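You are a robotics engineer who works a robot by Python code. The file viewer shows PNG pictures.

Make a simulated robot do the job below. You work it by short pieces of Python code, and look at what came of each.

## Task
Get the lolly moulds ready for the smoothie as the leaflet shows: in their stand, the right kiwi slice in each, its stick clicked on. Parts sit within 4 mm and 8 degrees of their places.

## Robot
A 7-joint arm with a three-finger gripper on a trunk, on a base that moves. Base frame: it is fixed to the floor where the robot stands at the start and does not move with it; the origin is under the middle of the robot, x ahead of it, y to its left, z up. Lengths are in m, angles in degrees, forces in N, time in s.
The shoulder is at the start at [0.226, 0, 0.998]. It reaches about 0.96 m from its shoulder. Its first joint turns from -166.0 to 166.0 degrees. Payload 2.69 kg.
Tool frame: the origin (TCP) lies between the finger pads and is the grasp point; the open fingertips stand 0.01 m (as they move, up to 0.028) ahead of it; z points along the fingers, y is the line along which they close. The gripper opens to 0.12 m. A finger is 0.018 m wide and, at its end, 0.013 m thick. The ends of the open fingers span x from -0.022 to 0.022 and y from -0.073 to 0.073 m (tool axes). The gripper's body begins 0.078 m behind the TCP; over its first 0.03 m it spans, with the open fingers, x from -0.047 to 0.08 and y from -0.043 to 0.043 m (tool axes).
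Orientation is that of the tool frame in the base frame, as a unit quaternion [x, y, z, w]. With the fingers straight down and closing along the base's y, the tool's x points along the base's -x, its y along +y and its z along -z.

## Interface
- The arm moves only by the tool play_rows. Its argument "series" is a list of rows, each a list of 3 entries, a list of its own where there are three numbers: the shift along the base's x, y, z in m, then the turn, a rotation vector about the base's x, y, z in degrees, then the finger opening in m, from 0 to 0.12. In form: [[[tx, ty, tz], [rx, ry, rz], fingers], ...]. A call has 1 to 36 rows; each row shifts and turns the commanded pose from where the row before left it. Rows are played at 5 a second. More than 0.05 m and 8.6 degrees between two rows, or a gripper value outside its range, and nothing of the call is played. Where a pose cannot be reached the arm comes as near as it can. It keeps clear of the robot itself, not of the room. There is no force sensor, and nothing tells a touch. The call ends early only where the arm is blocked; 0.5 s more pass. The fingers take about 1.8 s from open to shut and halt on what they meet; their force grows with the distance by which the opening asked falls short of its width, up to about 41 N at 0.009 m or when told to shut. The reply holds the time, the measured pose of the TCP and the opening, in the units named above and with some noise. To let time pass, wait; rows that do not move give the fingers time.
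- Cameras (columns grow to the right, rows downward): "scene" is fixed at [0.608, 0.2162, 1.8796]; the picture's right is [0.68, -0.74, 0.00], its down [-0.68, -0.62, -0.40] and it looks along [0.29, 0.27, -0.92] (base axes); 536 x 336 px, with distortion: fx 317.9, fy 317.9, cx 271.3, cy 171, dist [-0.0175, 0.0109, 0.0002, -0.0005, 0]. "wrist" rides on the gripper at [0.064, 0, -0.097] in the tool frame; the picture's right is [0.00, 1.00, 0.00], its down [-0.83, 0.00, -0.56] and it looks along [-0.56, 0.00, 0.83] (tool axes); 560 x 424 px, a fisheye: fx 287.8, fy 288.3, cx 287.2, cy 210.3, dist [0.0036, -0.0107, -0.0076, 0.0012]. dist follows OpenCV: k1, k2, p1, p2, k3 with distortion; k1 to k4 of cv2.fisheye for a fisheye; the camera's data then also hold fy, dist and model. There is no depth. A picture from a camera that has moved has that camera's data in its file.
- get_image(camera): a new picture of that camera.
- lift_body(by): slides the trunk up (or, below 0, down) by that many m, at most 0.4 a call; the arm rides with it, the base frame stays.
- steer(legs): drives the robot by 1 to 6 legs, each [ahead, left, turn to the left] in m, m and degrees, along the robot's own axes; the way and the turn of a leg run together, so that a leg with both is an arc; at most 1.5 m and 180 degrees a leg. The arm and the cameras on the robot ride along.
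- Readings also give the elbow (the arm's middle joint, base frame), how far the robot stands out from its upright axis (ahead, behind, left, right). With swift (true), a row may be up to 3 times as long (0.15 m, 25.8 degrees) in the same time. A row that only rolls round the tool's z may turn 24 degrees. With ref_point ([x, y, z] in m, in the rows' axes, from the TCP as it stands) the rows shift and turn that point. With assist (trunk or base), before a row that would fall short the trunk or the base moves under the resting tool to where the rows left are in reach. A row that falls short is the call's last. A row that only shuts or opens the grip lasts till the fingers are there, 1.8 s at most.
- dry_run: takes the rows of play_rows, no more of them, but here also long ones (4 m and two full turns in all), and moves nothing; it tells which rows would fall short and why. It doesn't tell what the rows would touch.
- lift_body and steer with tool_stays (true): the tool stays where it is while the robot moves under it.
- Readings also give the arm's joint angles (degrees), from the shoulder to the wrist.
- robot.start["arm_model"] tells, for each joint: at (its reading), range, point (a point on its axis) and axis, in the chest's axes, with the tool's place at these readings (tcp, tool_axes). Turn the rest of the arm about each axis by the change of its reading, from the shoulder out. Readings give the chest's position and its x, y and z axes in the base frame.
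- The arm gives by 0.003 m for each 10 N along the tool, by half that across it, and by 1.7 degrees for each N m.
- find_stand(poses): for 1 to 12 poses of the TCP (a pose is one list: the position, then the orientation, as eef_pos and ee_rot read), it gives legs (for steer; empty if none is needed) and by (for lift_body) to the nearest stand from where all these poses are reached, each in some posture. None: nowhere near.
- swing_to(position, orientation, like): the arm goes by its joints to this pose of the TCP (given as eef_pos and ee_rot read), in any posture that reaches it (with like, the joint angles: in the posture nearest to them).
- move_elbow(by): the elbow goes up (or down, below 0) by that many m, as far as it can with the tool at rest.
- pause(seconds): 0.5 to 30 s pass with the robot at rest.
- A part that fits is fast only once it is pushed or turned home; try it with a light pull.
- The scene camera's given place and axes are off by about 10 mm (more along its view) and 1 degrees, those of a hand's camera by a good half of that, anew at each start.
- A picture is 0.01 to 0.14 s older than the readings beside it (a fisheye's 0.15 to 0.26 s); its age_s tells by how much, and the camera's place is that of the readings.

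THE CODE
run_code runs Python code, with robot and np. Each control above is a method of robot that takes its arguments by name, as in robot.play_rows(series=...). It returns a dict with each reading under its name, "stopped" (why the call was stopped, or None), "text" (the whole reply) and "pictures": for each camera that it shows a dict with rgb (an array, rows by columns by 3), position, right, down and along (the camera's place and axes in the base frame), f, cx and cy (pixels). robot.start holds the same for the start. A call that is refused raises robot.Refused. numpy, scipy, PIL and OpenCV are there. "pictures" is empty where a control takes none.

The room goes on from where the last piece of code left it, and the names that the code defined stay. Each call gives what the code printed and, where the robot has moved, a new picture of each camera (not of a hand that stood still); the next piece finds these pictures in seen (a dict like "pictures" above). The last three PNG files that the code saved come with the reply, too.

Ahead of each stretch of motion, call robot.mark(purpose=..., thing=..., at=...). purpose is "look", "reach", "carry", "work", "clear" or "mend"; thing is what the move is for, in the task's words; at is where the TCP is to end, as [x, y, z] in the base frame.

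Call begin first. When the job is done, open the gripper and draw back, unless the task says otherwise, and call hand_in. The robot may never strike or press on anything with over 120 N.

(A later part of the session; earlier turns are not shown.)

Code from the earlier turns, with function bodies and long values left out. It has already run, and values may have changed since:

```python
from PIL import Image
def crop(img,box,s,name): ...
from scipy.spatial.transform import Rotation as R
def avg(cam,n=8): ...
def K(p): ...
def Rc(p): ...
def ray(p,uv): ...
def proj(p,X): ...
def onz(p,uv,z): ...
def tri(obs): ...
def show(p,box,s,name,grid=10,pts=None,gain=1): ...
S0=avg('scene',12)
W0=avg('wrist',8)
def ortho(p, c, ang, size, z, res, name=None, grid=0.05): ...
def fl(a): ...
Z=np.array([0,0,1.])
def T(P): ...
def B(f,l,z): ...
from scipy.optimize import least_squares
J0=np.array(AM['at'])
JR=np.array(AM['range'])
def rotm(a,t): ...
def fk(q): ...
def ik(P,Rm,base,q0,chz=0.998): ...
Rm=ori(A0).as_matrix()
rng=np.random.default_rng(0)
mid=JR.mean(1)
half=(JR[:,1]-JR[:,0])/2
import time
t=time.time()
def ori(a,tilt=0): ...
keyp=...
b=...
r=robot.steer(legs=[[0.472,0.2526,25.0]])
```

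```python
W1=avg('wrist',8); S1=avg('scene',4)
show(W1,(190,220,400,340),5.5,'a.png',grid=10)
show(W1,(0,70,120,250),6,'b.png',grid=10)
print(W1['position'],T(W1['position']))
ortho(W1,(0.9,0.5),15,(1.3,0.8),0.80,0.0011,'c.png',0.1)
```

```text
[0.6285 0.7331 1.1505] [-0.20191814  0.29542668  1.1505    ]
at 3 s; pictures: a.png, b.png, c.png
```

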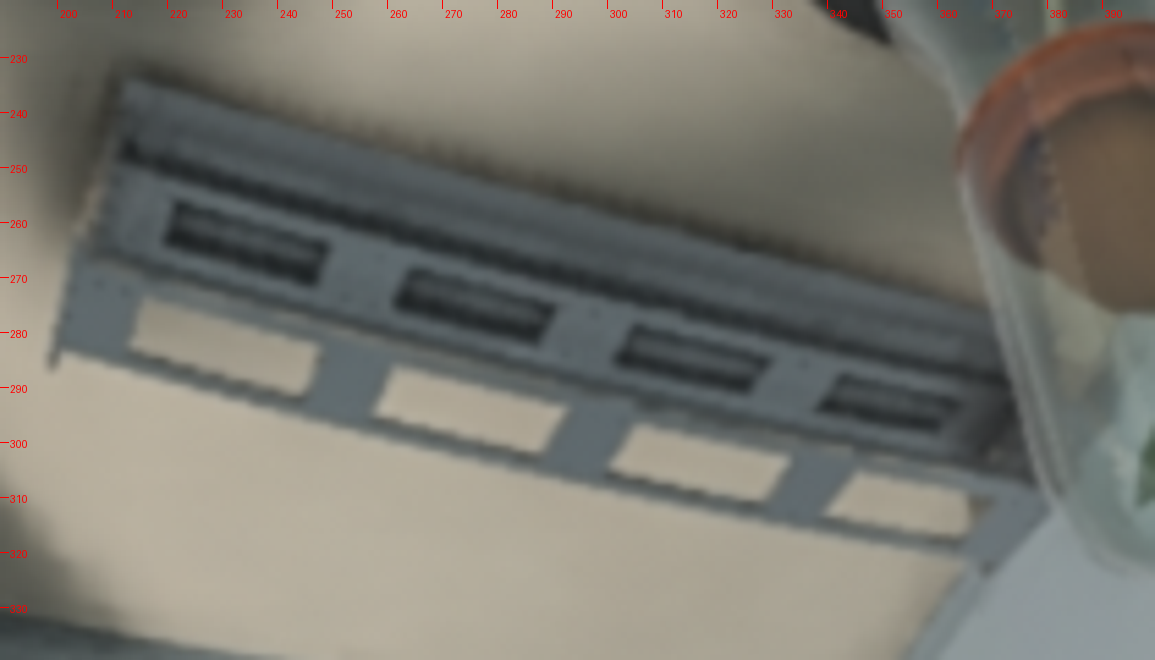

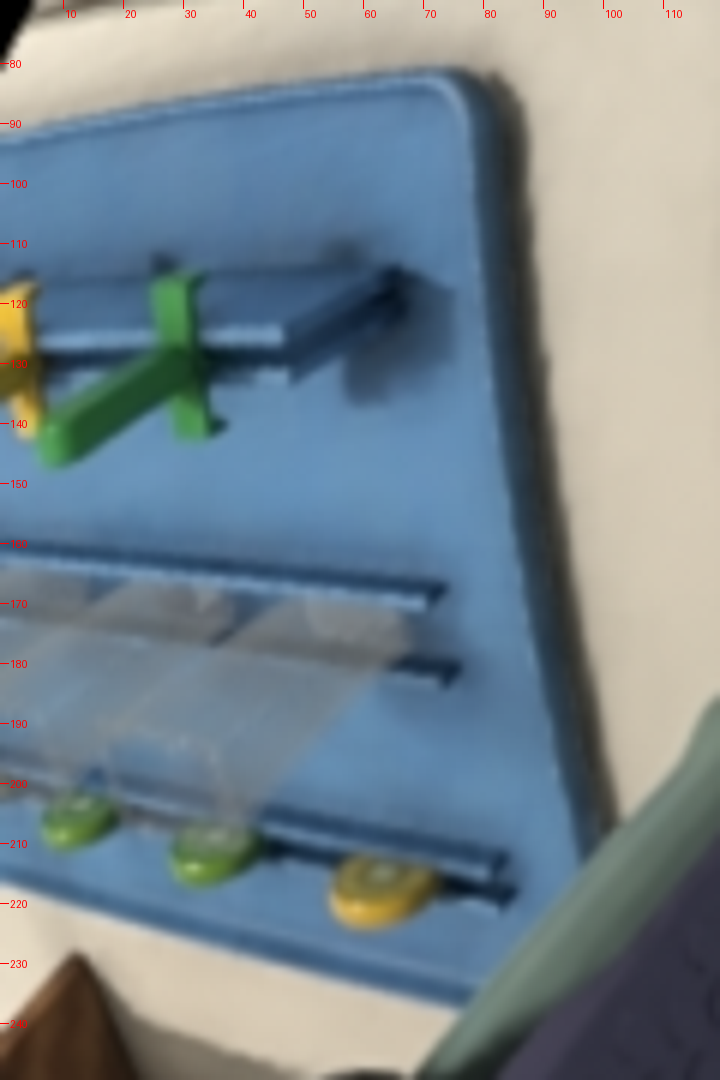

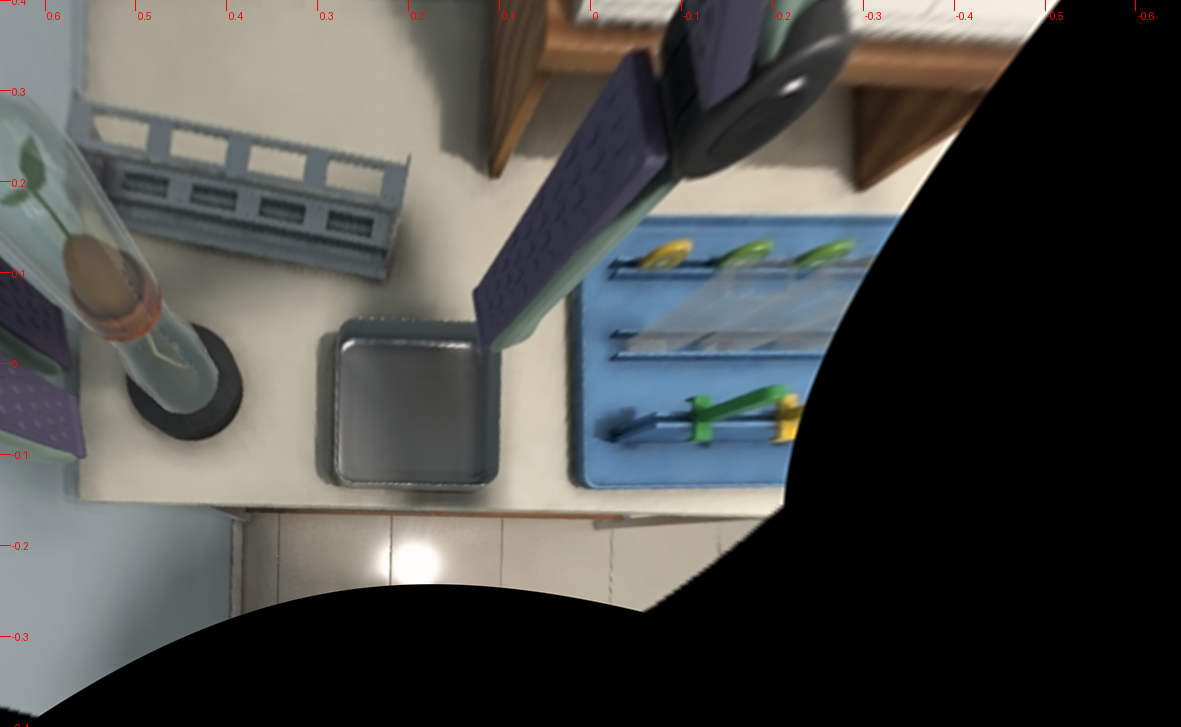

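```python
from scipy.spatial.transform import Slerp
from scipy.interpolate import PchipInterpolator
CMD={'p':np.array(r['eef_pos']),'R':R.from_quat(r['ee_rot']),'g':0.12}
LAST=r
def plan(wps,v=0.045,w=7.5,n=None,gspan=(0,1),rspan=(0,1),rnd=0.03,ease=True):
    """wps: list of base positions; last entries kw: handled by go"""
    pass
def path_rows(pts,Rt=None,g=None,v=0.045,w=8.0,rnd=0.04,gspan=(0,1),rspan=(0,1),acc=0.018,vend=None,start=None):
    st=start or CMD
    P=[st['p']]+[np.array(p,float) for p in pts]
    # rounded polyline
    dense=[P[0]]
    for i in range(1,len(P)-1):
        a,b,c=P[i-1],P[i],P[i+1]; la=np.linalg.norm(b-a);lc=np.linalg.norm(c-b)
        ri=rnd[i-1] if hasattr(rnd,'__len__') else rnd
        ra=min(ri,la*(0.5 if i>1 else 0.9)); rc=min(ri,lc*(0.5 if i<len(P)-2 else 0.9))
        p0=b+(a-b)/la*ra; p2=b+(c-b)/lc*rc
        for t in np.linspace(0,1,20): dense.append((1-t)**2*p0+2*t*(1-t)*b+t*t*p2)
    dense.append(P[-1]); dense=np.array(dense)
    s=np.r_[0,np.cumsum(np.linalg.norm(np.diff(dense,axis=0),axis=1)+1e-12)]; Lt=s[-1]
    Rt=st['R'] if Rt is None else Rt; rv=(Rt*st['R'].inv()).as_rotvec(); ang=np.degrees(np.linalg.norm(rv))
    g=st['g'] if g is None else g
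    ve=acc if vend is None else vend
    def prof(n,v): 
        i=np.arange(n); return np.minimum(np.minimum(acc*(i+1),ve*(n-i)),v)
    n=1
    while True:
        d=prof(n,v)
        if d.sum()>=Lt:
            u=np.r_[0,np.cumsum(d)]/d.sum()
            ur=np.clip((u-rspan[0])/(rspan[1]-rspan[0]),0,1)
            if np.diff(ur).max()*ang<=w: break
        n+=1
    ug=np.clip((u-gspan[0])/(gspan[1]-gspan[0]),0,1)
    X=np.stack([np.interp(u*Lt,s,dense[:,k]) for k in range(3)],1)
    rows=[]
    for i in range(n):
        rows.append([[float(x) for x in X[i+1]-X[i]],[float(x) for x in np.degrees(rv)*(ur[i+1]-ur[i])],float(st['g']+(g-st['g'])*ug[i+1])])
    return rows,{'p':P[-1],'R':Rt,'g':g}
def report(r):
    p=np.array(r['eef_pos']); dR=np.degrees((R.from_quat(r['ee_rot'])*CMD['R'].inv()).as_rotvec())
    print('t',r['time_s'],'stopped',r['stopped'],'T',T(p).round(4),'err mm',((T(p)-T(CMD['p']))*1000).round(1),'dR',dR.round(2),'gap',r['finger_gap'],'J',r['joint angles'],'elb',T(r['elbow']).round(2),'base',r['robot x, y, heading'],'chest z',r['chest position'][2])
def play(rows,end):
    global LAST
    r=robot.play_rows(series=rows); CMD.update(end); LAST=r; report(r)
    if r['stopped']: print(r['text'])
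    return r
def go(pts,Rt=None,g=None,dry=False,**kw):
    rows,end=path_rows(pts,Rt,g,**kw)
    if dry: print(len(rows),robot.dry_run(series=rows)['text']); return
    return play(rows,end)
def mark(purpose,thing,at): robot.mark(purpose=purpose,thing=thing,at=[float(round(v,4)) for v in at])
go([B(0.0,0.05,0.99)],ori(15),0.06,dry=True)
```

```text
15 every row is in reach
at 3 s; pictures: scene, wrist
```

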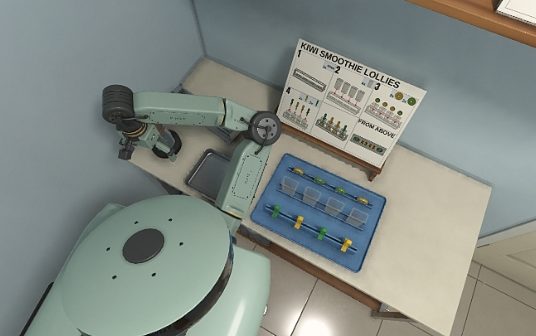

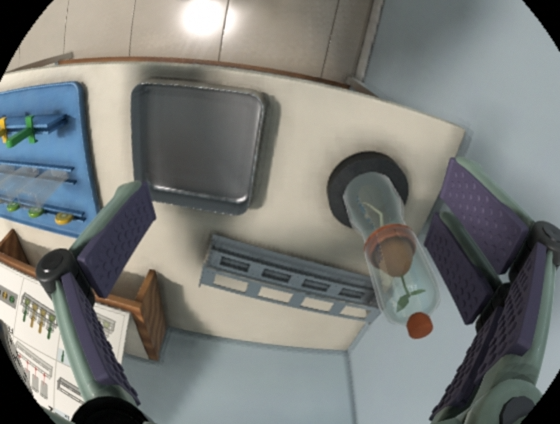

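```python
mark("reach","lolly mould",B(0.02,-0.07,0.885))
go([B(0.0,0.05,0.99)],ori(15),0.06,w=8.5)
W2=avg('wrist',6)
show(W2,(0,0,560,424),2.2,'a.png',grid=20)
```

```text
t 6.9 stopped None T [9.000e-04 4.890e-02 9.898e-01] err mm [ 0.9 -1.1 -0.2] dR [-0.25  0.05 -0.21] gap 0.0602 J [74.1, 107.7, -55.8, 129.1, -53.9, 103.1, -15.6] elb [-0.12 -0.27  1.12] base [0.4082, 0.351, 24.7] chest z 0.997
at 7 s; pictures: scene, wrist, a.png
```

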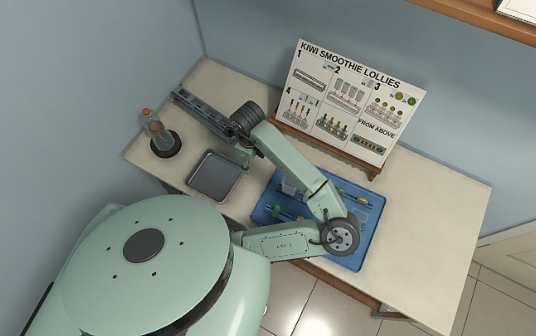

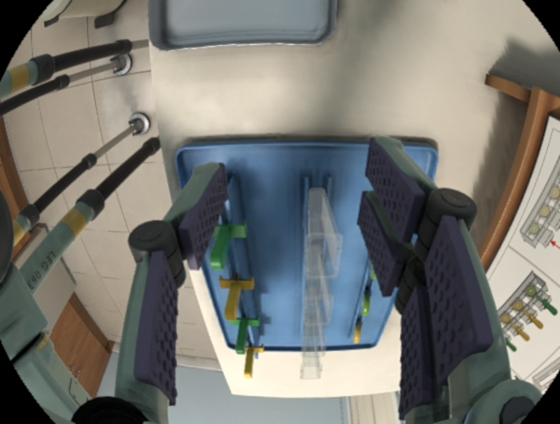

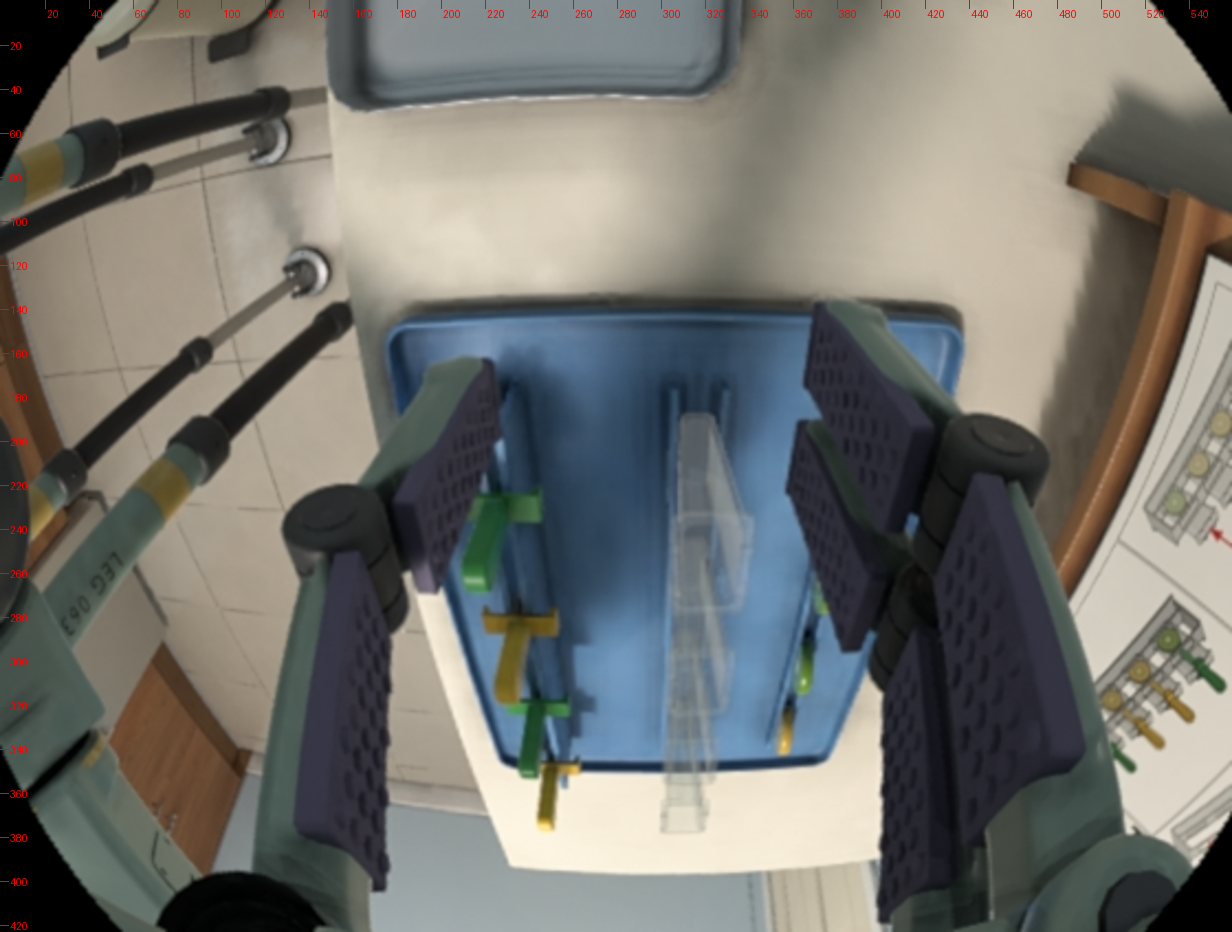

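```python
def avg(cam,n=8):
    ims=[];ps=[];es=[];qs=[];gs=[]
    for i in range(n):
        r=robot.get_image(camera=cam); p=r['pictures'][cam]; ims.append(p['rgb'].astype(float)); ps.append(p)
        if 'eef_pos' in r: es.append(r['eef_pos']); qs.append(r['ee_rot']); gs.append(r['finger_gap'])
    p=dict(p); p['rgb']=np.clip(np.mean(ims,0),0,255).astype(np.uint8); p['rgbf']=np.mean(ims,0)
    p['position']=np.mean([q['position'] for q in ps],0)
    Rm=R.from_matrix([Rc(q) for q in ps]).mean().as_matrix(); p['right'],p['down'],p['along']=Rm.T
    p['sd']=np.std([q['position'] for q in ps],0)
    if es: p['eef']=np.mean(es,0); p['eR']=R.from_quat(qs).mean(); p['gap']=np.mean(gs); p['esd']=np.std(es,0)
    return p
W2=avg('wrist',10)
print(W2['sd'],W2.get('eef'),W2.get('esd'))
if 'eef' in W2:
    Re=W2['eR'].as_matrix(); print(Re.T@(W2['position']-W2['eef']),(Re.T@Rc(W2)).T)
show(W2,(280,165,370,295),8,'a.png',grid=10)
show(W2,(190,200,290,390),5.5,'b.png',grid=10)
show(W2,(470,130,560,400),4,'c.png',grid=10)
```

```text
[2.22044605e-16 1.11022302e-16 2.22044605e-16] None None
at 7 s; pictures: a.png, b.png, c.png
```

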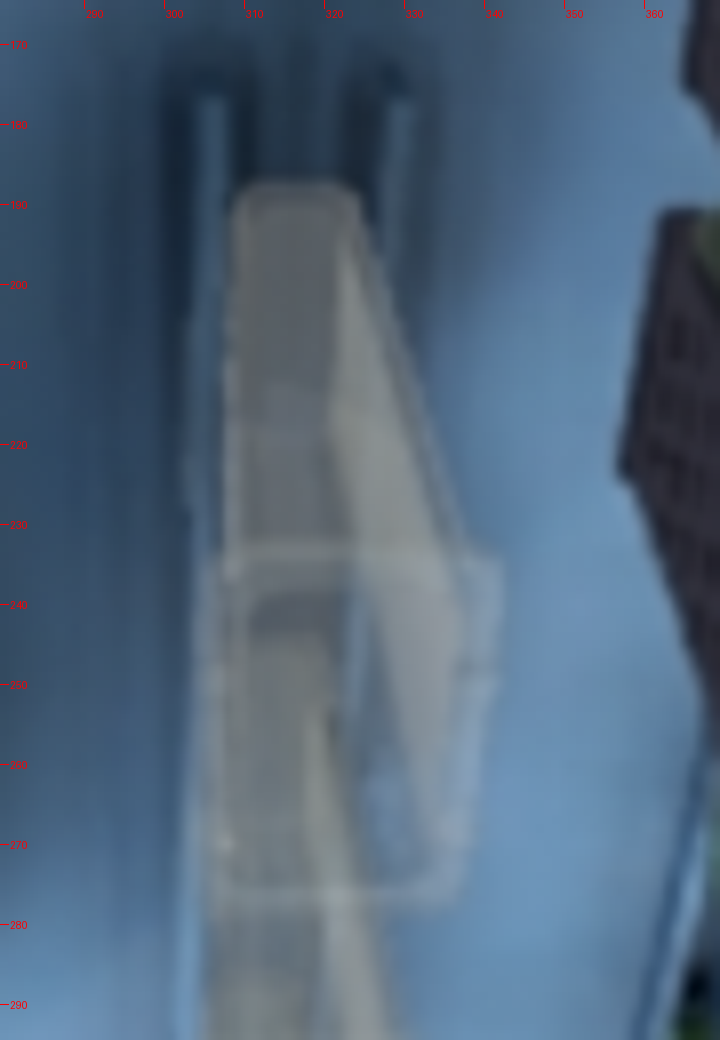

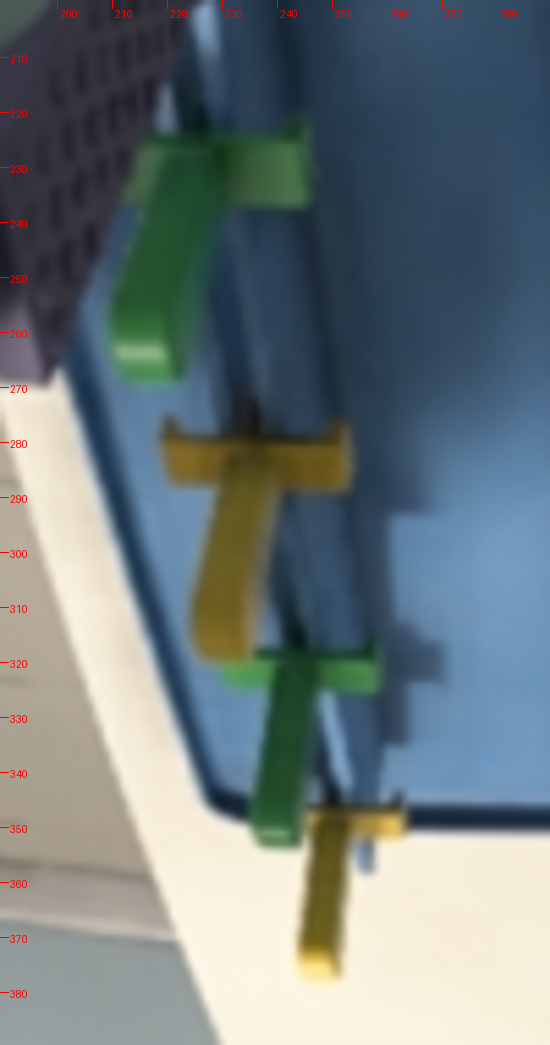

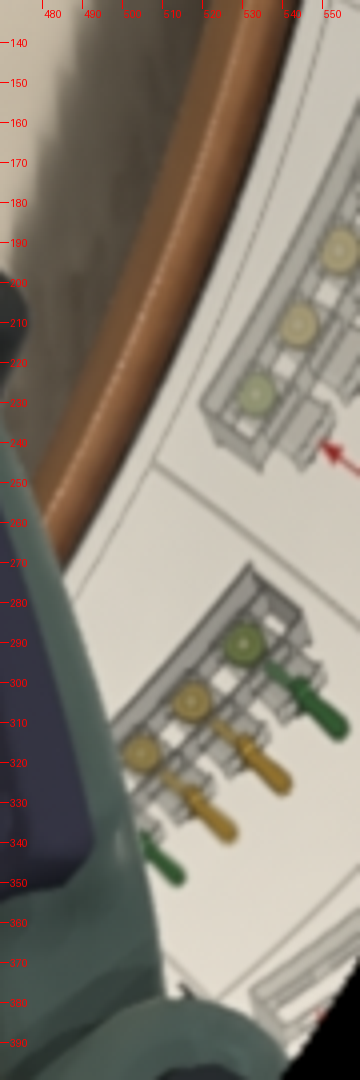

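```python
def multi(items,name,cols=None):
    ims=[]
    for it in items:
        p,box,s=it[:3]; kw=it[3] if len(it)>3 else {}
        show(p,box,s,'_t.png',**kw); ims.append(Image.open('_t.png').copy())
    import os; os.remove('_t.png')
    W=sum(i.width for i in ims)+5*len(ims);H=max(i.height for i in ims)
    out=Image.new('RGB',(W,H),(255,255,255));x=0
    for i in ims: out.paste(i,(x,0)); x+=i.width+5
    out.save(name)
multi([(W2,(170,150,240,280),7,{'gain':1.6}),(W2,(345,125,435,305),6,{'gain':1.6})],'a.png')
multi([(W1,(70,170,170,305),6,{'gain':1.5}),(W1,(415,145,535,335),5.5,{'gain':1.5})],'b.png')
for W,rr in ((W2,LAST),):
    Re=R.from_quat(rr['ee_rot']).as_matrix(); print(Re.T@(W['position']-rr['eef_pos']),(Re.T@Rc(W)).T)
W=robot.start['pictures']['wrist'];rr=robot.start
Re=R.from_quat(rr['ee_rot']).as_matrix(); print(Re.T@(W['position']-rr['eef_pos']),(Re.T@Rc(W)).T)
print(W0['position'],W['position'])
print(robot.get_image(camera='wrist')['text'])
```

```text
[ 0.06461526 -0.00039878 -0.09766038] [[ 3.61044751e-03  9.99993356e-01  5.02098761e-04]
 [-8.31735442e-01  3.28170536e-03 -5.55162485e-01]
 [-5.55160444e-01  1.58677168e-03  8.31741765e-01]]
[ 0.0625 -0.0006 -0.0981] [[ 5.200e-03  1.000e+00  5.000e-04]
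 [-8.304e-01  4.600e-03 -5.571e-01]
 [-5.571e-01  2.400e-03  8.304e-01]]
[0.3612 0.2609 1.1517] [0.3612 0.2609 1.1517]
taken
at 7 s; pictures: a.png, b.png
```

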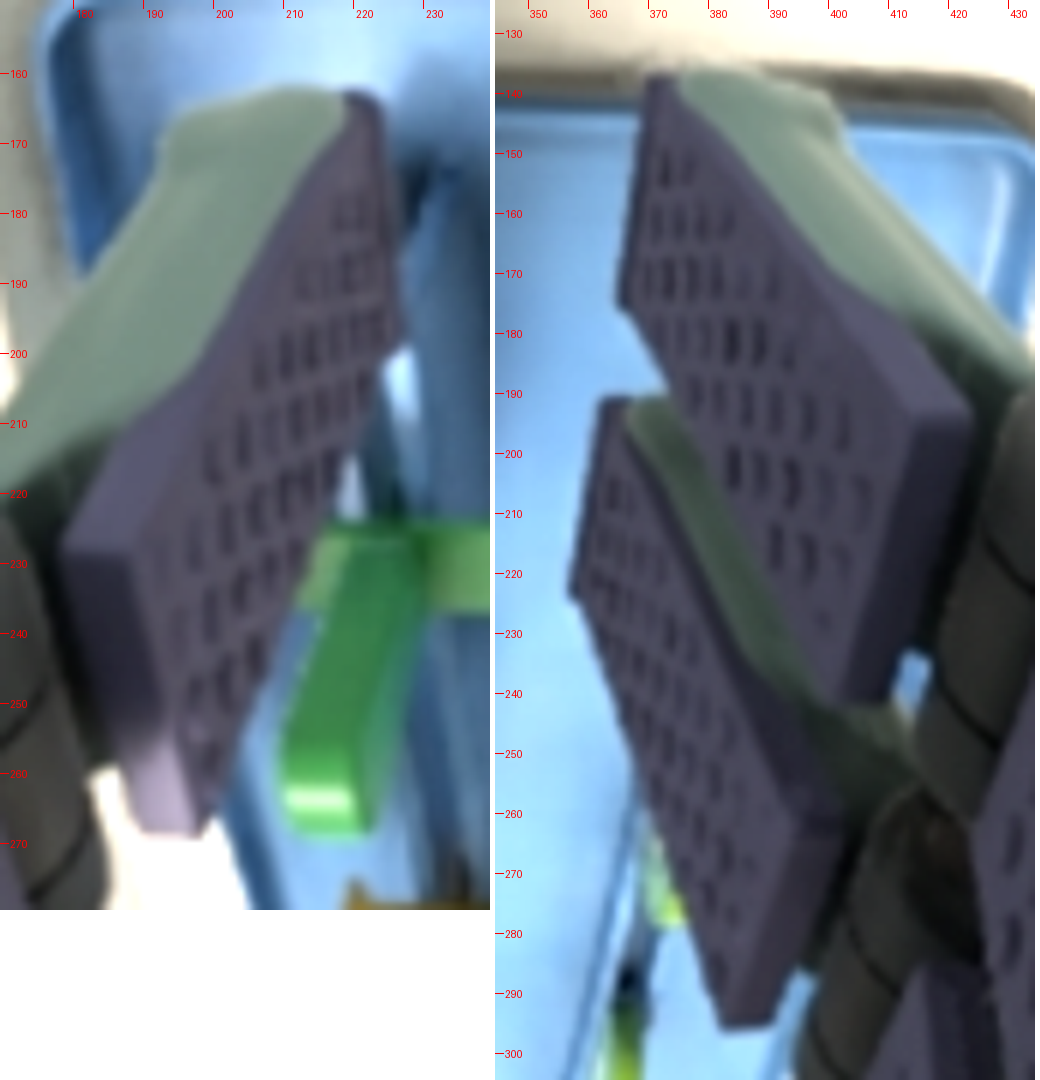

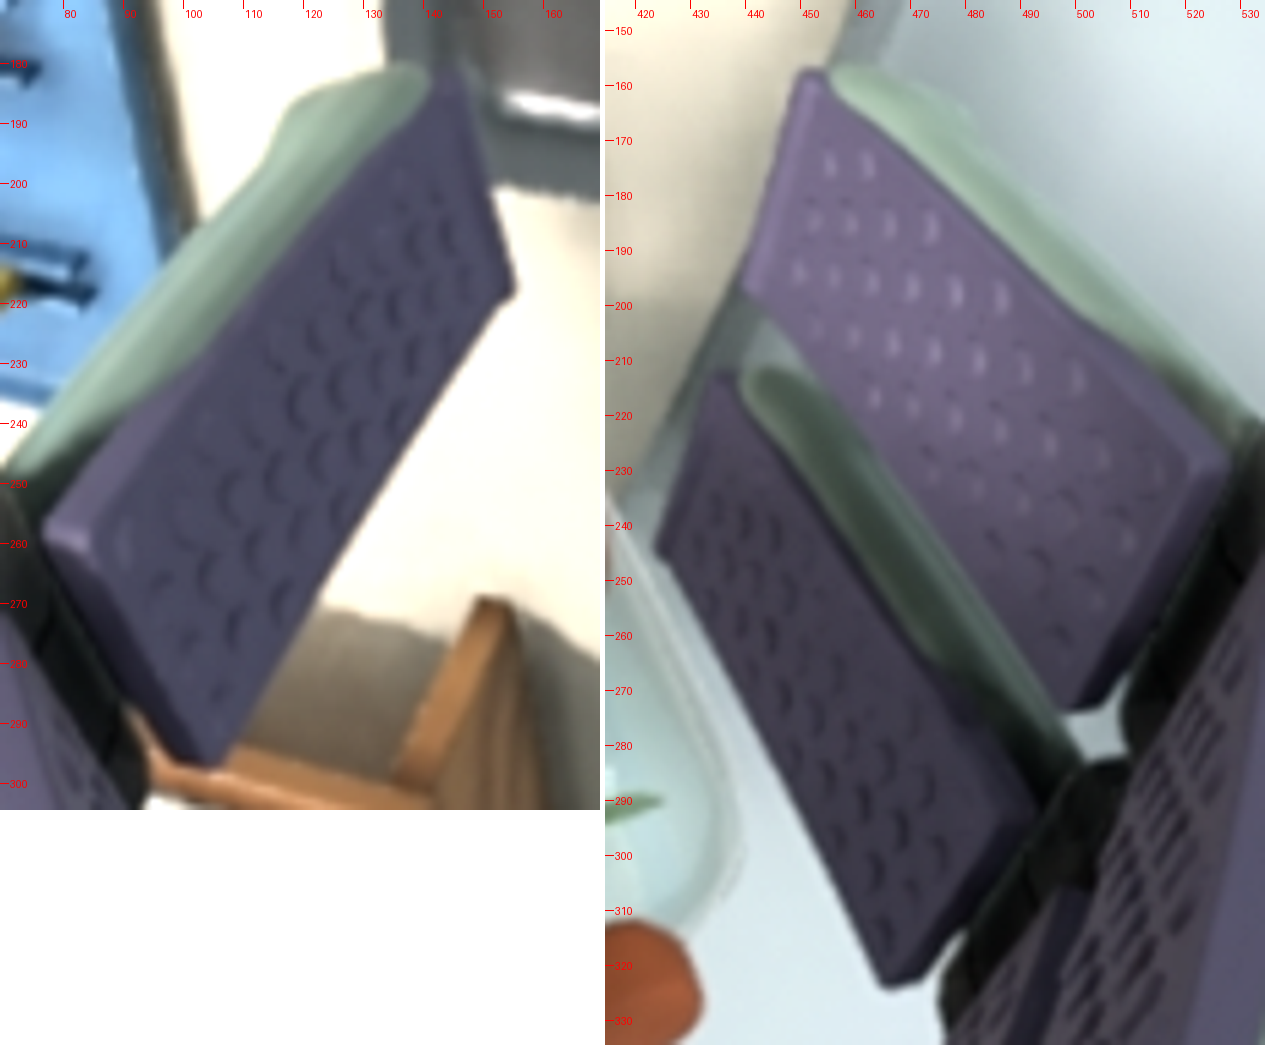

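```python
C0p=np.array([0.0638,-0.0003,-0.0975]); C0R=np.array([[0.004,1,0.0005],[-0.8312,0.0037,-0.556],[-0.556,0.0018,0.8312]]).T
C0R=R.from_matrix(C0R).as_matrix()
def camdict(pos,Rm,ref=None):
    p=dict(ref or W2); p['position']=pos; p['right'],p['down'],p['along']=Rm.T; return p
fing={0.0602:[(223.5,163.5),(227.5,198),(189,228),(198,269),(369.5,137),(364.8,175.5),(413,194),(401,241.5),(362,191),(356.8,223.5),(394,263),(382,296)],
      0.1201:[(146.5,181),(155.5,218),(84,261),(106,297),(449.5,157.5),(439.5,197),(520.5,228),(497,273),(433.5,212),(423.5,244),(486,293),(464.5,324)]}
def fpts(g,zt,Lp,hw=0.009,c=0.013,dg=0):
    out=[]
    for xc,y in ((0,-g/2-dg),(c,g/2+dg),(-c,g/2+dg)):
        out+=[(xc+hw,y,zt),(xc-hw,y,zt),(xc+hw,y,zt-Lp),(xc-hw,y,zt-Lp)]
    return np.array(out)
def fres(x):
    cam=camdict(C0p+x[:3],R.from_rotvec(x[3:6]).as_matrix()@C0R)
    r=[(proj(cam,fpts(g,zt,x[7],x[8],x[9],x[10]))-np.array(fing[g])).ravel() for g,zt in ((0.0602,x[6]),(0.1201,0.010))]
    return np.concatenate(r)
s=least_squares(lambda x:np.r_[fres(x),x[:3]/0.005,x[3:6]/0.01,x[10]/0.0005],[0,0,0,0,0,0,0.024,0.037,0.009,0.013,0],x_scale=0.001)
print(s.x.round(4),np.degrees(s.x[3:6]).round(2)); print(fres(s.x).round(1).reshape(-1,2).T)
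print(np.sqrt(np.diag(np.linalg.inv(s.jac.T@s.jac))).round(4))
```

```text
[-0.0059 -0.003   0.0098  0.0062  0.0222 -0.0082  0.027   0.0483  0.0087
  0.013   0.0017] [ 0.36  1.27 -0.47]
[[-1.  -1.5  1.8  2.5  1.1  0.7 -0.7 -1.9  0.9  0.9 -1.2 -0.8 -0.8 -1.
   0.4 -0.5 -0.2 -0.2 -0.1  0.2  0.7  0.4 -0.1  0.5]
 [-0.1 -0.4  0.4  1.3  1.1 -0.9 -0.4  0.7  0.5 -1.2 -0.3  1.1  0.6 -1.4
  -2.   1.8  0.3 -1.9 -0.3  0.5  0.2 -1.  -0.2  0.7]]
[0.0004 0.0005 0.0007 0.003  0.0039 0.0028 0.0003 0.0004 0.0001 0.0001
 0.0003]
at 7 s; pictures: none, as the robot has not moved
```

```python
multi([(W0,(345,295,400,380),9,{'grid':5}),(W1,(0,105,90,230),7,{'grid':5})],'a.png')
multi([(W2,(200,160,290,300),6,{'grid':5,'gain':1.5}),(W2,(470,60,560,130),6,{'grid':5})],'b.png')
multi([(S0,(255,150,330,230),10,{'grid':5})],'c.png')
```

```text
at 7 s; pictures: a.png, b.png, c.png
```

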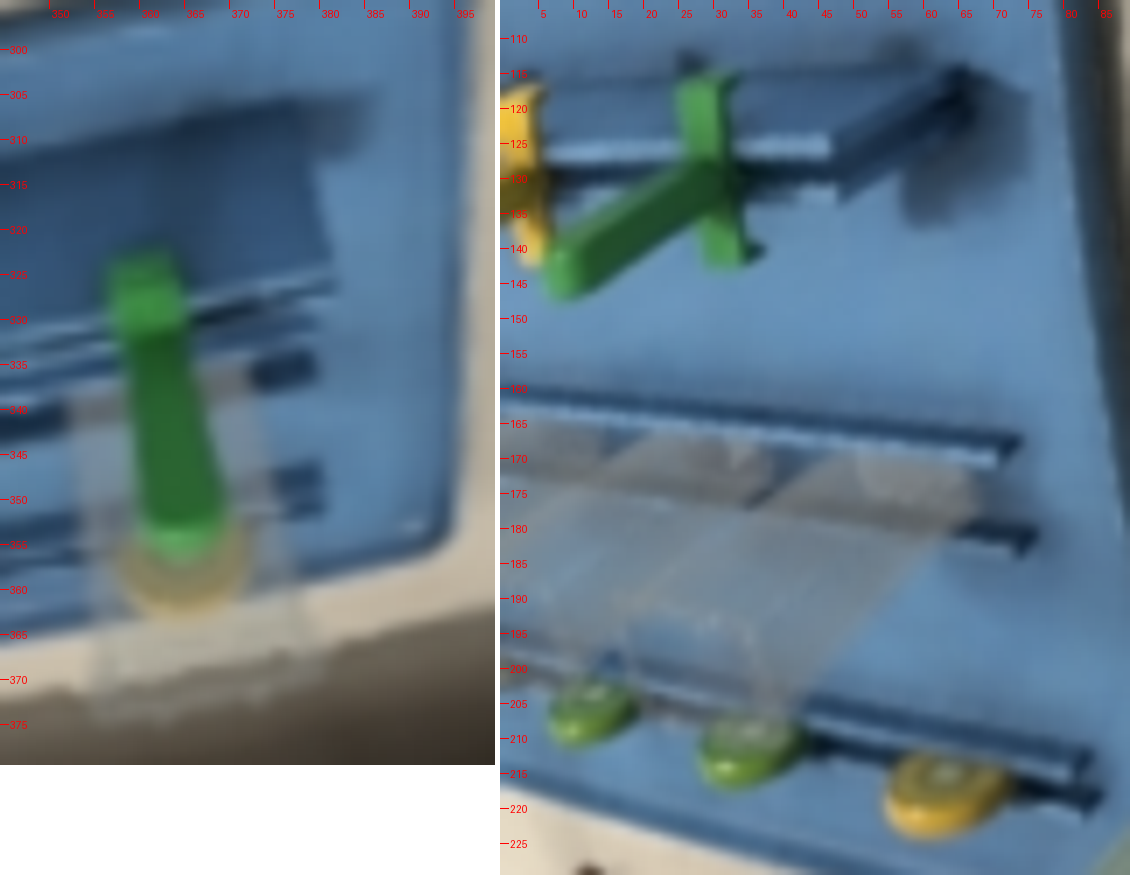

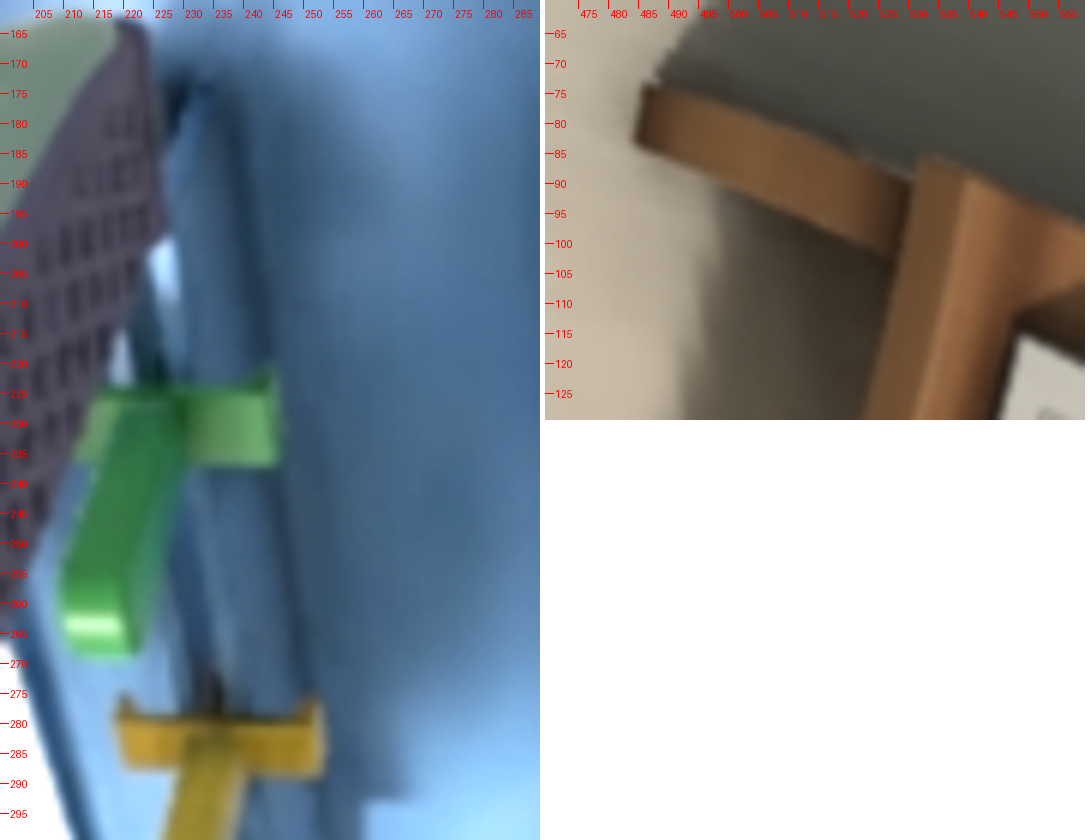

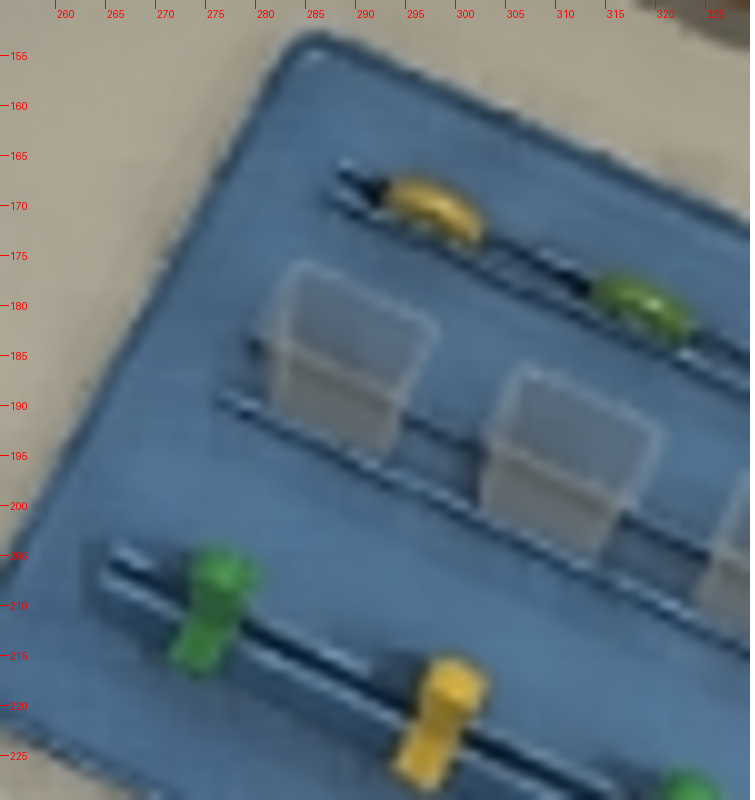

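```python
V={'W0':W0,'W1':W1,'W2':W2,'S0':S0}
OBS={
'foot_o':{'W2':(485.7,73.5),'W1':(153.8,269.3),'W0':(425,352.5)},
'foot_i':{'W2':(484.5,83.5),'W1':(149,269.3),'W0':(420.5,353)},
's1':{'W0':(363.7,354.5),'W1':(8,143),'W2':(214.8,263.5),'S0':(276.5,206.5)},
's1fl':{'W2':(245.5,225),'W1':(34.5,142.5)},
's1fr':{'W2':(245.5,237),'W1':(29,142.5)},
'railn':{'W2':(306,176.5),'W1':(70.3,170.2),'S0':(276.3,189.5)},
'railf':{'W2':(329.5,176.5),'W1':(73.5,184)},
'leafBL':{'W2':(548,115),'W0':(427,385),'S0':(275,118)},
's2':{'W0':(320.5,361),'W2':(229.5,315),'S0':(299.7,218.3)},
's3':{'W0':(278,366),'W2':(240,351.3),'S0':(323.5,229.5)},
's4':{'W0':(238.5,368.5),'W2':(247.7,374.5),'S0':(348,241)},
'k1':{'W0':(364,356),'W1':(63.5,217),'S0':(298,170.7)},
'k2':{'W0':(332,363),'W1':(35,211.3),'S0':(318.7,180.5)},
'k3':{'W0':(299.5,367),'W1':(12.7,205.8),'S0':(340,190),'W2':(366,303)},
'k4':{'W0':(268.5,370),'S0':(362,200.5),'W2':(357.5,331)},
'm1nl':{'W2':(305.5,233),'S0':(280,183)},
'm1fl':{'W2':(342,233),'S0':(284,175.2)},
'm1fr':{'W2':(337,277),'S0':(298.7,181.8)},
'm1nr':{'W2':(305,277),'S0':(294.7,190)},
}
# corrections are in the camera's own frame (wrist: shared by all views)
def corr(p,c):
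    Rm=Rc(p); return camdict(p['position']+Rm@c[:3],Rm@R.from_rotvec(c[3:6]).as_matrix(),p)
def fpts(g,zt,Lp,hw,c,dg,tl):
    out=[]
    for xc,sg in ((0,-1),(c,1),(-c,1)):
        y0=sg*(g/2+dg); y1=sg*(g/2+dg+tl)
        out+=[(xc+hw,y0,zt),(xc-hw,y0,zt),(xc+hw,y1,zt-Lp),(xc-hw,y1,zt-Lp)]
    return np.array(out)
CAM0=camdict(C0p,C0R)
def BA(verbose=True,wf=1.0):
    names=list(OBS); X0=np.array([tri([(V[v],uv) for v,uv in OBS[n].items()])[0] for n in names])
    vs=[v for v in V if v[0]=='W']
    def unpack(x): return x[:6],x[6:12],x[12:20],x[20:20+6*len(vs)].reshape(-1,6),x[20+6*len(vs):].reshape(-1,3)
    def res(x,parts=False):
        cw,cs,fp,dv,X=unpack(x)
        cams={v:corr(V[v],cw+dv[i]) for i,v in enumerate(vs)}; cams['S0']=corr(V['S0'],cs)
        out=[];lab=[]
        for v,cam in cams.items():
            idx=[i for i,n in enumerate(names) if v in OBS[n]]
            if idx:
                e=proj(cam,X[idx])-np.array([OBS[names[i]][v] for i in idx]); out.append(e.ravel()/0.6); lab+=[(v,names[i],e[j].round(1)) for j,i in enumerate(idx)]
        cam=corr(CAM0,cw)
        fr=np.concatenate([(proj(cam,fpts(g,zt,fp[1],fp[2],fp[3],fp[4],tl))-np.array(fing[g])).ravel() for g,zt,tl in ((0.0602,fp[0],fp[5]),(0.1201,fp[7],fp[6]))])
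        if parts: return lab,fr
        pri=np.r_[cw[:3]/0.005,cw[3:]/0.008,cs[:3]/0.012,cs[3:]/0.017,(fp[2]-0.009)/0.0005,(fp[3]-0.013)/0.0003,fp[4]/0.0007,fp[5:7]/0.002,(fp[7]-0.010)/0.001,(fp[0]-0.025)/0.003,(dv[:,:3]/0.0006).ravel(),(dv[:,3:]/0.002).ravel()]
        return np.r_[np.concatenate(out),wf*fr/1.0,pri]
    x0=np.r_[np.zeros(12),0.024,0.04,0.009,0.013,0,0,0,0.01,np.zeros(6*len(vs)),X0.ravel()]
    s=least_squares(res,x0,x_scale=0.001,loss='soft_l1',f_scale=2)
    cw,cs,fp,dv,X=unpack(s.x); sd=np.sqrt(np.diag(np.linalg.inv(s.jac.T@s.jac)))
    if verbose:
        print('cost',s.cost); print('wrist shift in tool mm',(C0R@cw[:3]*1000).round(1),'rot cam deg',np.degrees(cw[3:]).round(2),'sd',(sd[:3]*1000).round(1),np.degrees(sd[3:6]).round(2))
        print('scene',(cs[:3]*1000).round(1),np.degrees(cs[3:]).round(2)); print('finger',fp.round(4))
        lab,fr=res(s.x,True); print([l for l in lab if np.abs(l[2]).max()>0.9]); print('finger rms',fr.std())
        for n,x in zip(names,X): print(n,T(x).round(4))
    return cw,cs,fp,dict(zip(names,X))
CW,CS,FP,PTS=BA()
_=BA(wf=0.01)
```

```text
cost 25.15142492155079
wrist shift in tool mm [-4.7 -2.1 11.8] rot cam deg [ 0.27 -0.44 -0.59] sd [0.3 0.6 1.2] [0.15 0.14 0.09]
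scene [  2.2  -1.  -14. ] [ 0.18  0.25 -0.75]
finger [0.0263 0.0464 0.0087 0.0131 0.0007 0.0017 0.0014 0.0096]
[('W0', 's1', array([ 0.9, -1. ]))]
finger rms 0.6161771294703725
foot_o [0.218  0.1033 0.7841]
foot_i [0.2213 0.0911 0.7813]
s1 [-0.071  -0.079   0.8858]
s1fl [-0.0482 -0.0722  0.8328]
s1fr [-0.0489 -0.0862  0.8352]
railn [ 0.016  -0.0348  0.7929]
railf [ 0.0418 -0.0332  0.7943]
leafBL [0.2329 0.0874 0.882 ]
s2 [-0.0689 -0.1635  0.8846]
s3 [-0.0667 -0.2482  0.8859]
s4 [-0.0647 -0.3324  0.8848]
k1 [ 0.1149 -0.0759  0.8005]
k2 [ 0.115  -0.1596  0.8044]
k3 [ 0.1189 -0.2453  0.8024]
k4 [ 0.1218 -0.3308  0.8004]
m1nl [ 0.0128 -0.049   0.8744]
m1fl [ 0.0455 -0.0481  0.8752]
m1fr [ 0.0473 -0.1041  0.8763]
m1nr [ 0.0148 -0.1053  0.875 ]
cost 13.531720648530294
wrist shift in tool mm [-4.6 -0.2  3.6] rot cam deg [ 0.23 -0.58 -0.69] sd [1.8 3.3 4.6] [0.19 0.24 0.21]
scene [  2.4  -3.1 -19.5] [ 0.28  0.29 -0.78]
finger [0.025  0.0553 0.009  0.013  0.     0.     0.     0.01  ]
[('W0', 's1', array([ 0.6, -1. ]))]
finger rms 6.0296417039082915
foot_o [0.2196 0.1034 0.7911]
foot_i [0.2228 0.0913 0.7885]
s1 [-0.0701 -0.0792  0.8938]
s1fl [-0.0473 -0.0728  0.8402]
s1fr [-0.0479 -0.0869  0.8426]
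railn [ 0.0171 -0.0351  0.8004]
railf [ 0.0429 -0.0334  0.8018]
leafBL [0.2343 0.0875 0.8896]
s2 [-0.0677 -0.1634  0.8929]
s3 [-0.0655 -0.2481  0.8943]
s4 [-0.0635 -0.3322  0.8933]
k1 [ 0.1161 -0.0759  0.8085]
k2 [ 0.116  -0.1597  0.8128]
k3 [ 0.12   -0.2452  0.8106]
k4 [ 0.1228 -0.3307  0.8087]
m1nl [ 0.0141 -0.0492  0.8822]
m1fl [ 0.0468 -0.0482  0.883 ]
m1fr [ 0.0486 -0.1042  0.8842]
m1nr [ 0.016  -0.1054  0.883 ]
at 7 s; pictures: none, as the robot has not moved
```

```python
def cw(p): return corr(p,CW)
def cs(p): return corr(p,CS)
for nm,a,b in [('end top far',(199.3,286.5),(239,123.7)),('end top near',(203.5,264),(229.3,134)),('base near',(212,233.5),(229.3,143)),('o4 nr',(215.5,273.5),(229,127.5)),('o1 nl',(366,309.5),(177.7,92))]:
    X,e=tri([(cw(W1),a),(cs(S0),b)]); print(nm,T(X).round(4),np.round(e,4))
mark("reach","lolly mould",B(0.030,-0.0766,0.883))
go([B(0.028,-0.055,0.965),B(0.030,-0.0766,0.925)],ori(16.4),0.06)
W3=avg('wrist',8)
show(W3,(140,40,440,340),3.6,'a.png',grid=10)
```

```text
end top far [0.1704 0.2101 0.839 ] [0.001 0.001]
end top near [0.1128 0.2189 0.8412] [0.0015 0.0015]
base near [0.1026 0.2199 0.7824] [0.0001 0.0001]
o4 nr [0.1392 0.2367 0.8337] [0. 0.]
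o1 nl [0.1799 0.5002 0.8406] [0.0024 0.0024]
t 8.3 stopped None T [ 0.0295 -0.0763  0.9231] err mm [-0.5  0.3 -1.9] dR [-0.28  0.21 -0.14] gap 0.0598 J [93.5, 103.8, -67.6, 129.1, -65.0, 98.1, -41.6] elb [-0.22 -0.33  1.1 ] base [0.4082, 0.351, 24.7] chest z 0.9985
at 8 s; pictures: scene, wrist, a.png
```

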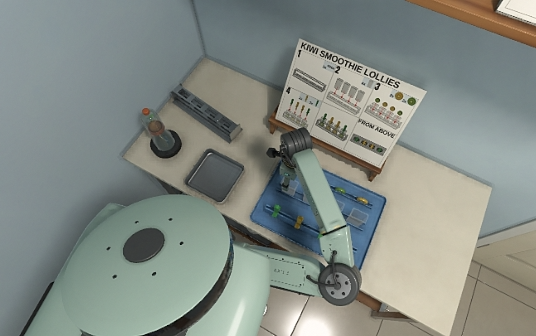

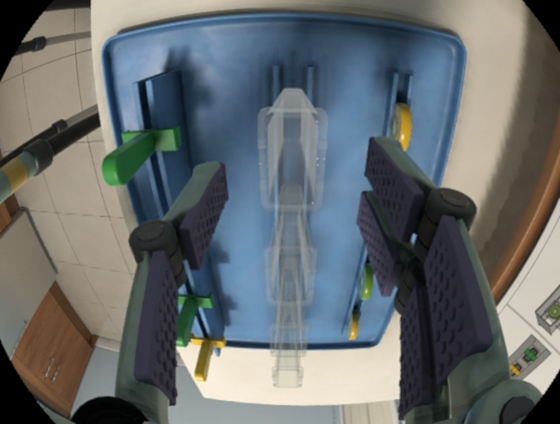

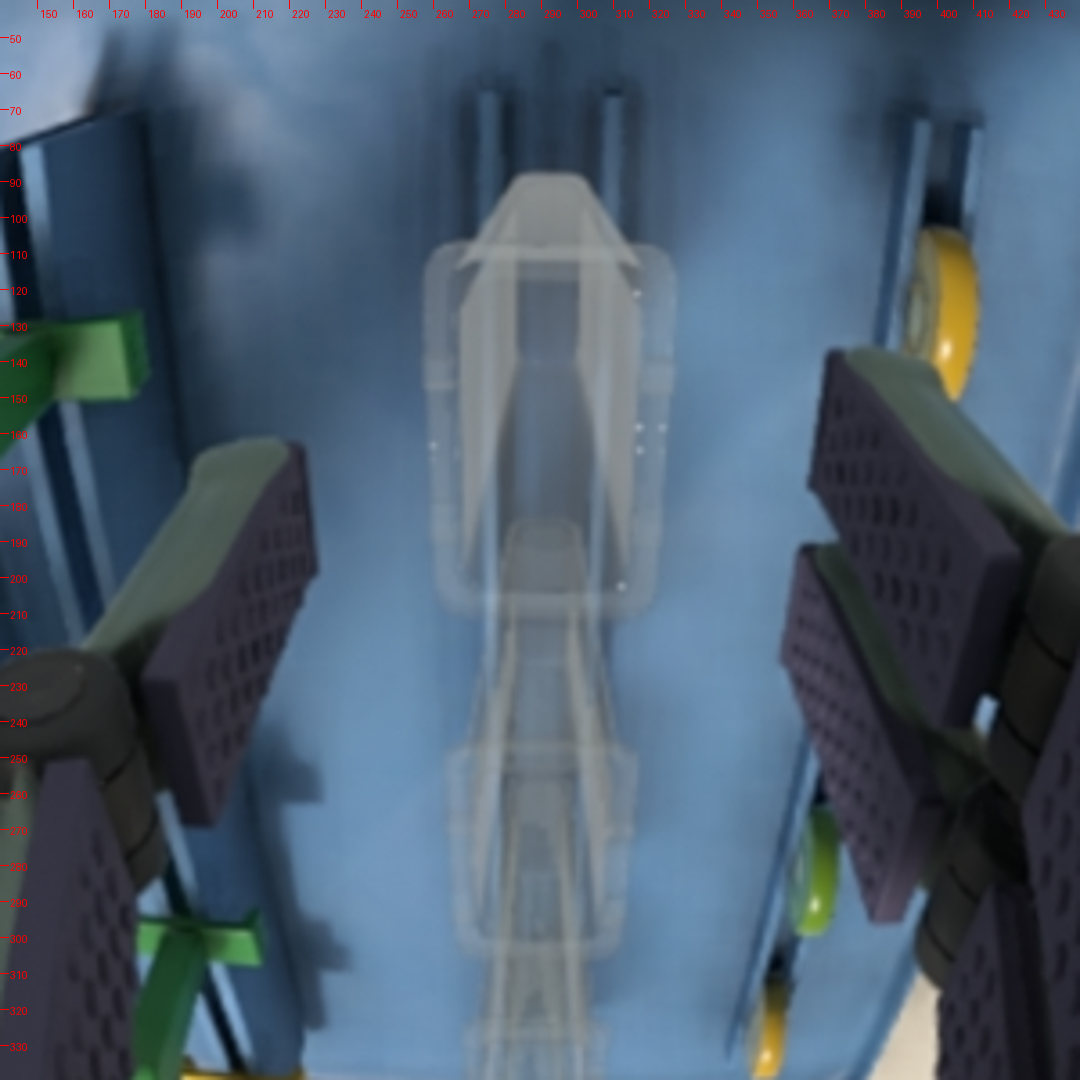

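```python
def enh(p,box):
    im=p.get('rgbf',p['rgb']).astype(float); c=im[box[1]:box[3],box[0]:box[2]]
    lo,hi=np.percentile(c,0.5),np.percentile(c,99.8); return np.clip((im-lo)/(hi-lo)*255,0,255)
b1=(245,55,340,220); b2=(255,235,330,395)
multi([(enh(W3,b1),b1,6.3,{'grid':10}),(enh(W3,b2),b2,6.3,{'grid':10})],'a.png')
multi([(W3,(95,70,195,195),6,{'grid':10}),(W3,(165,285,235,390),7,{'grid':10})],'b.png')
multi([(W3,(380,60,425,160),8,{'grid':10}),(W3,(340,255,385,350),8,{'grid':10}),(W3,(500,290,560,400),7,{'grid':10})],'c.png')
```

```text
at 8 s; pictures: a.png, b.png, c.png
```

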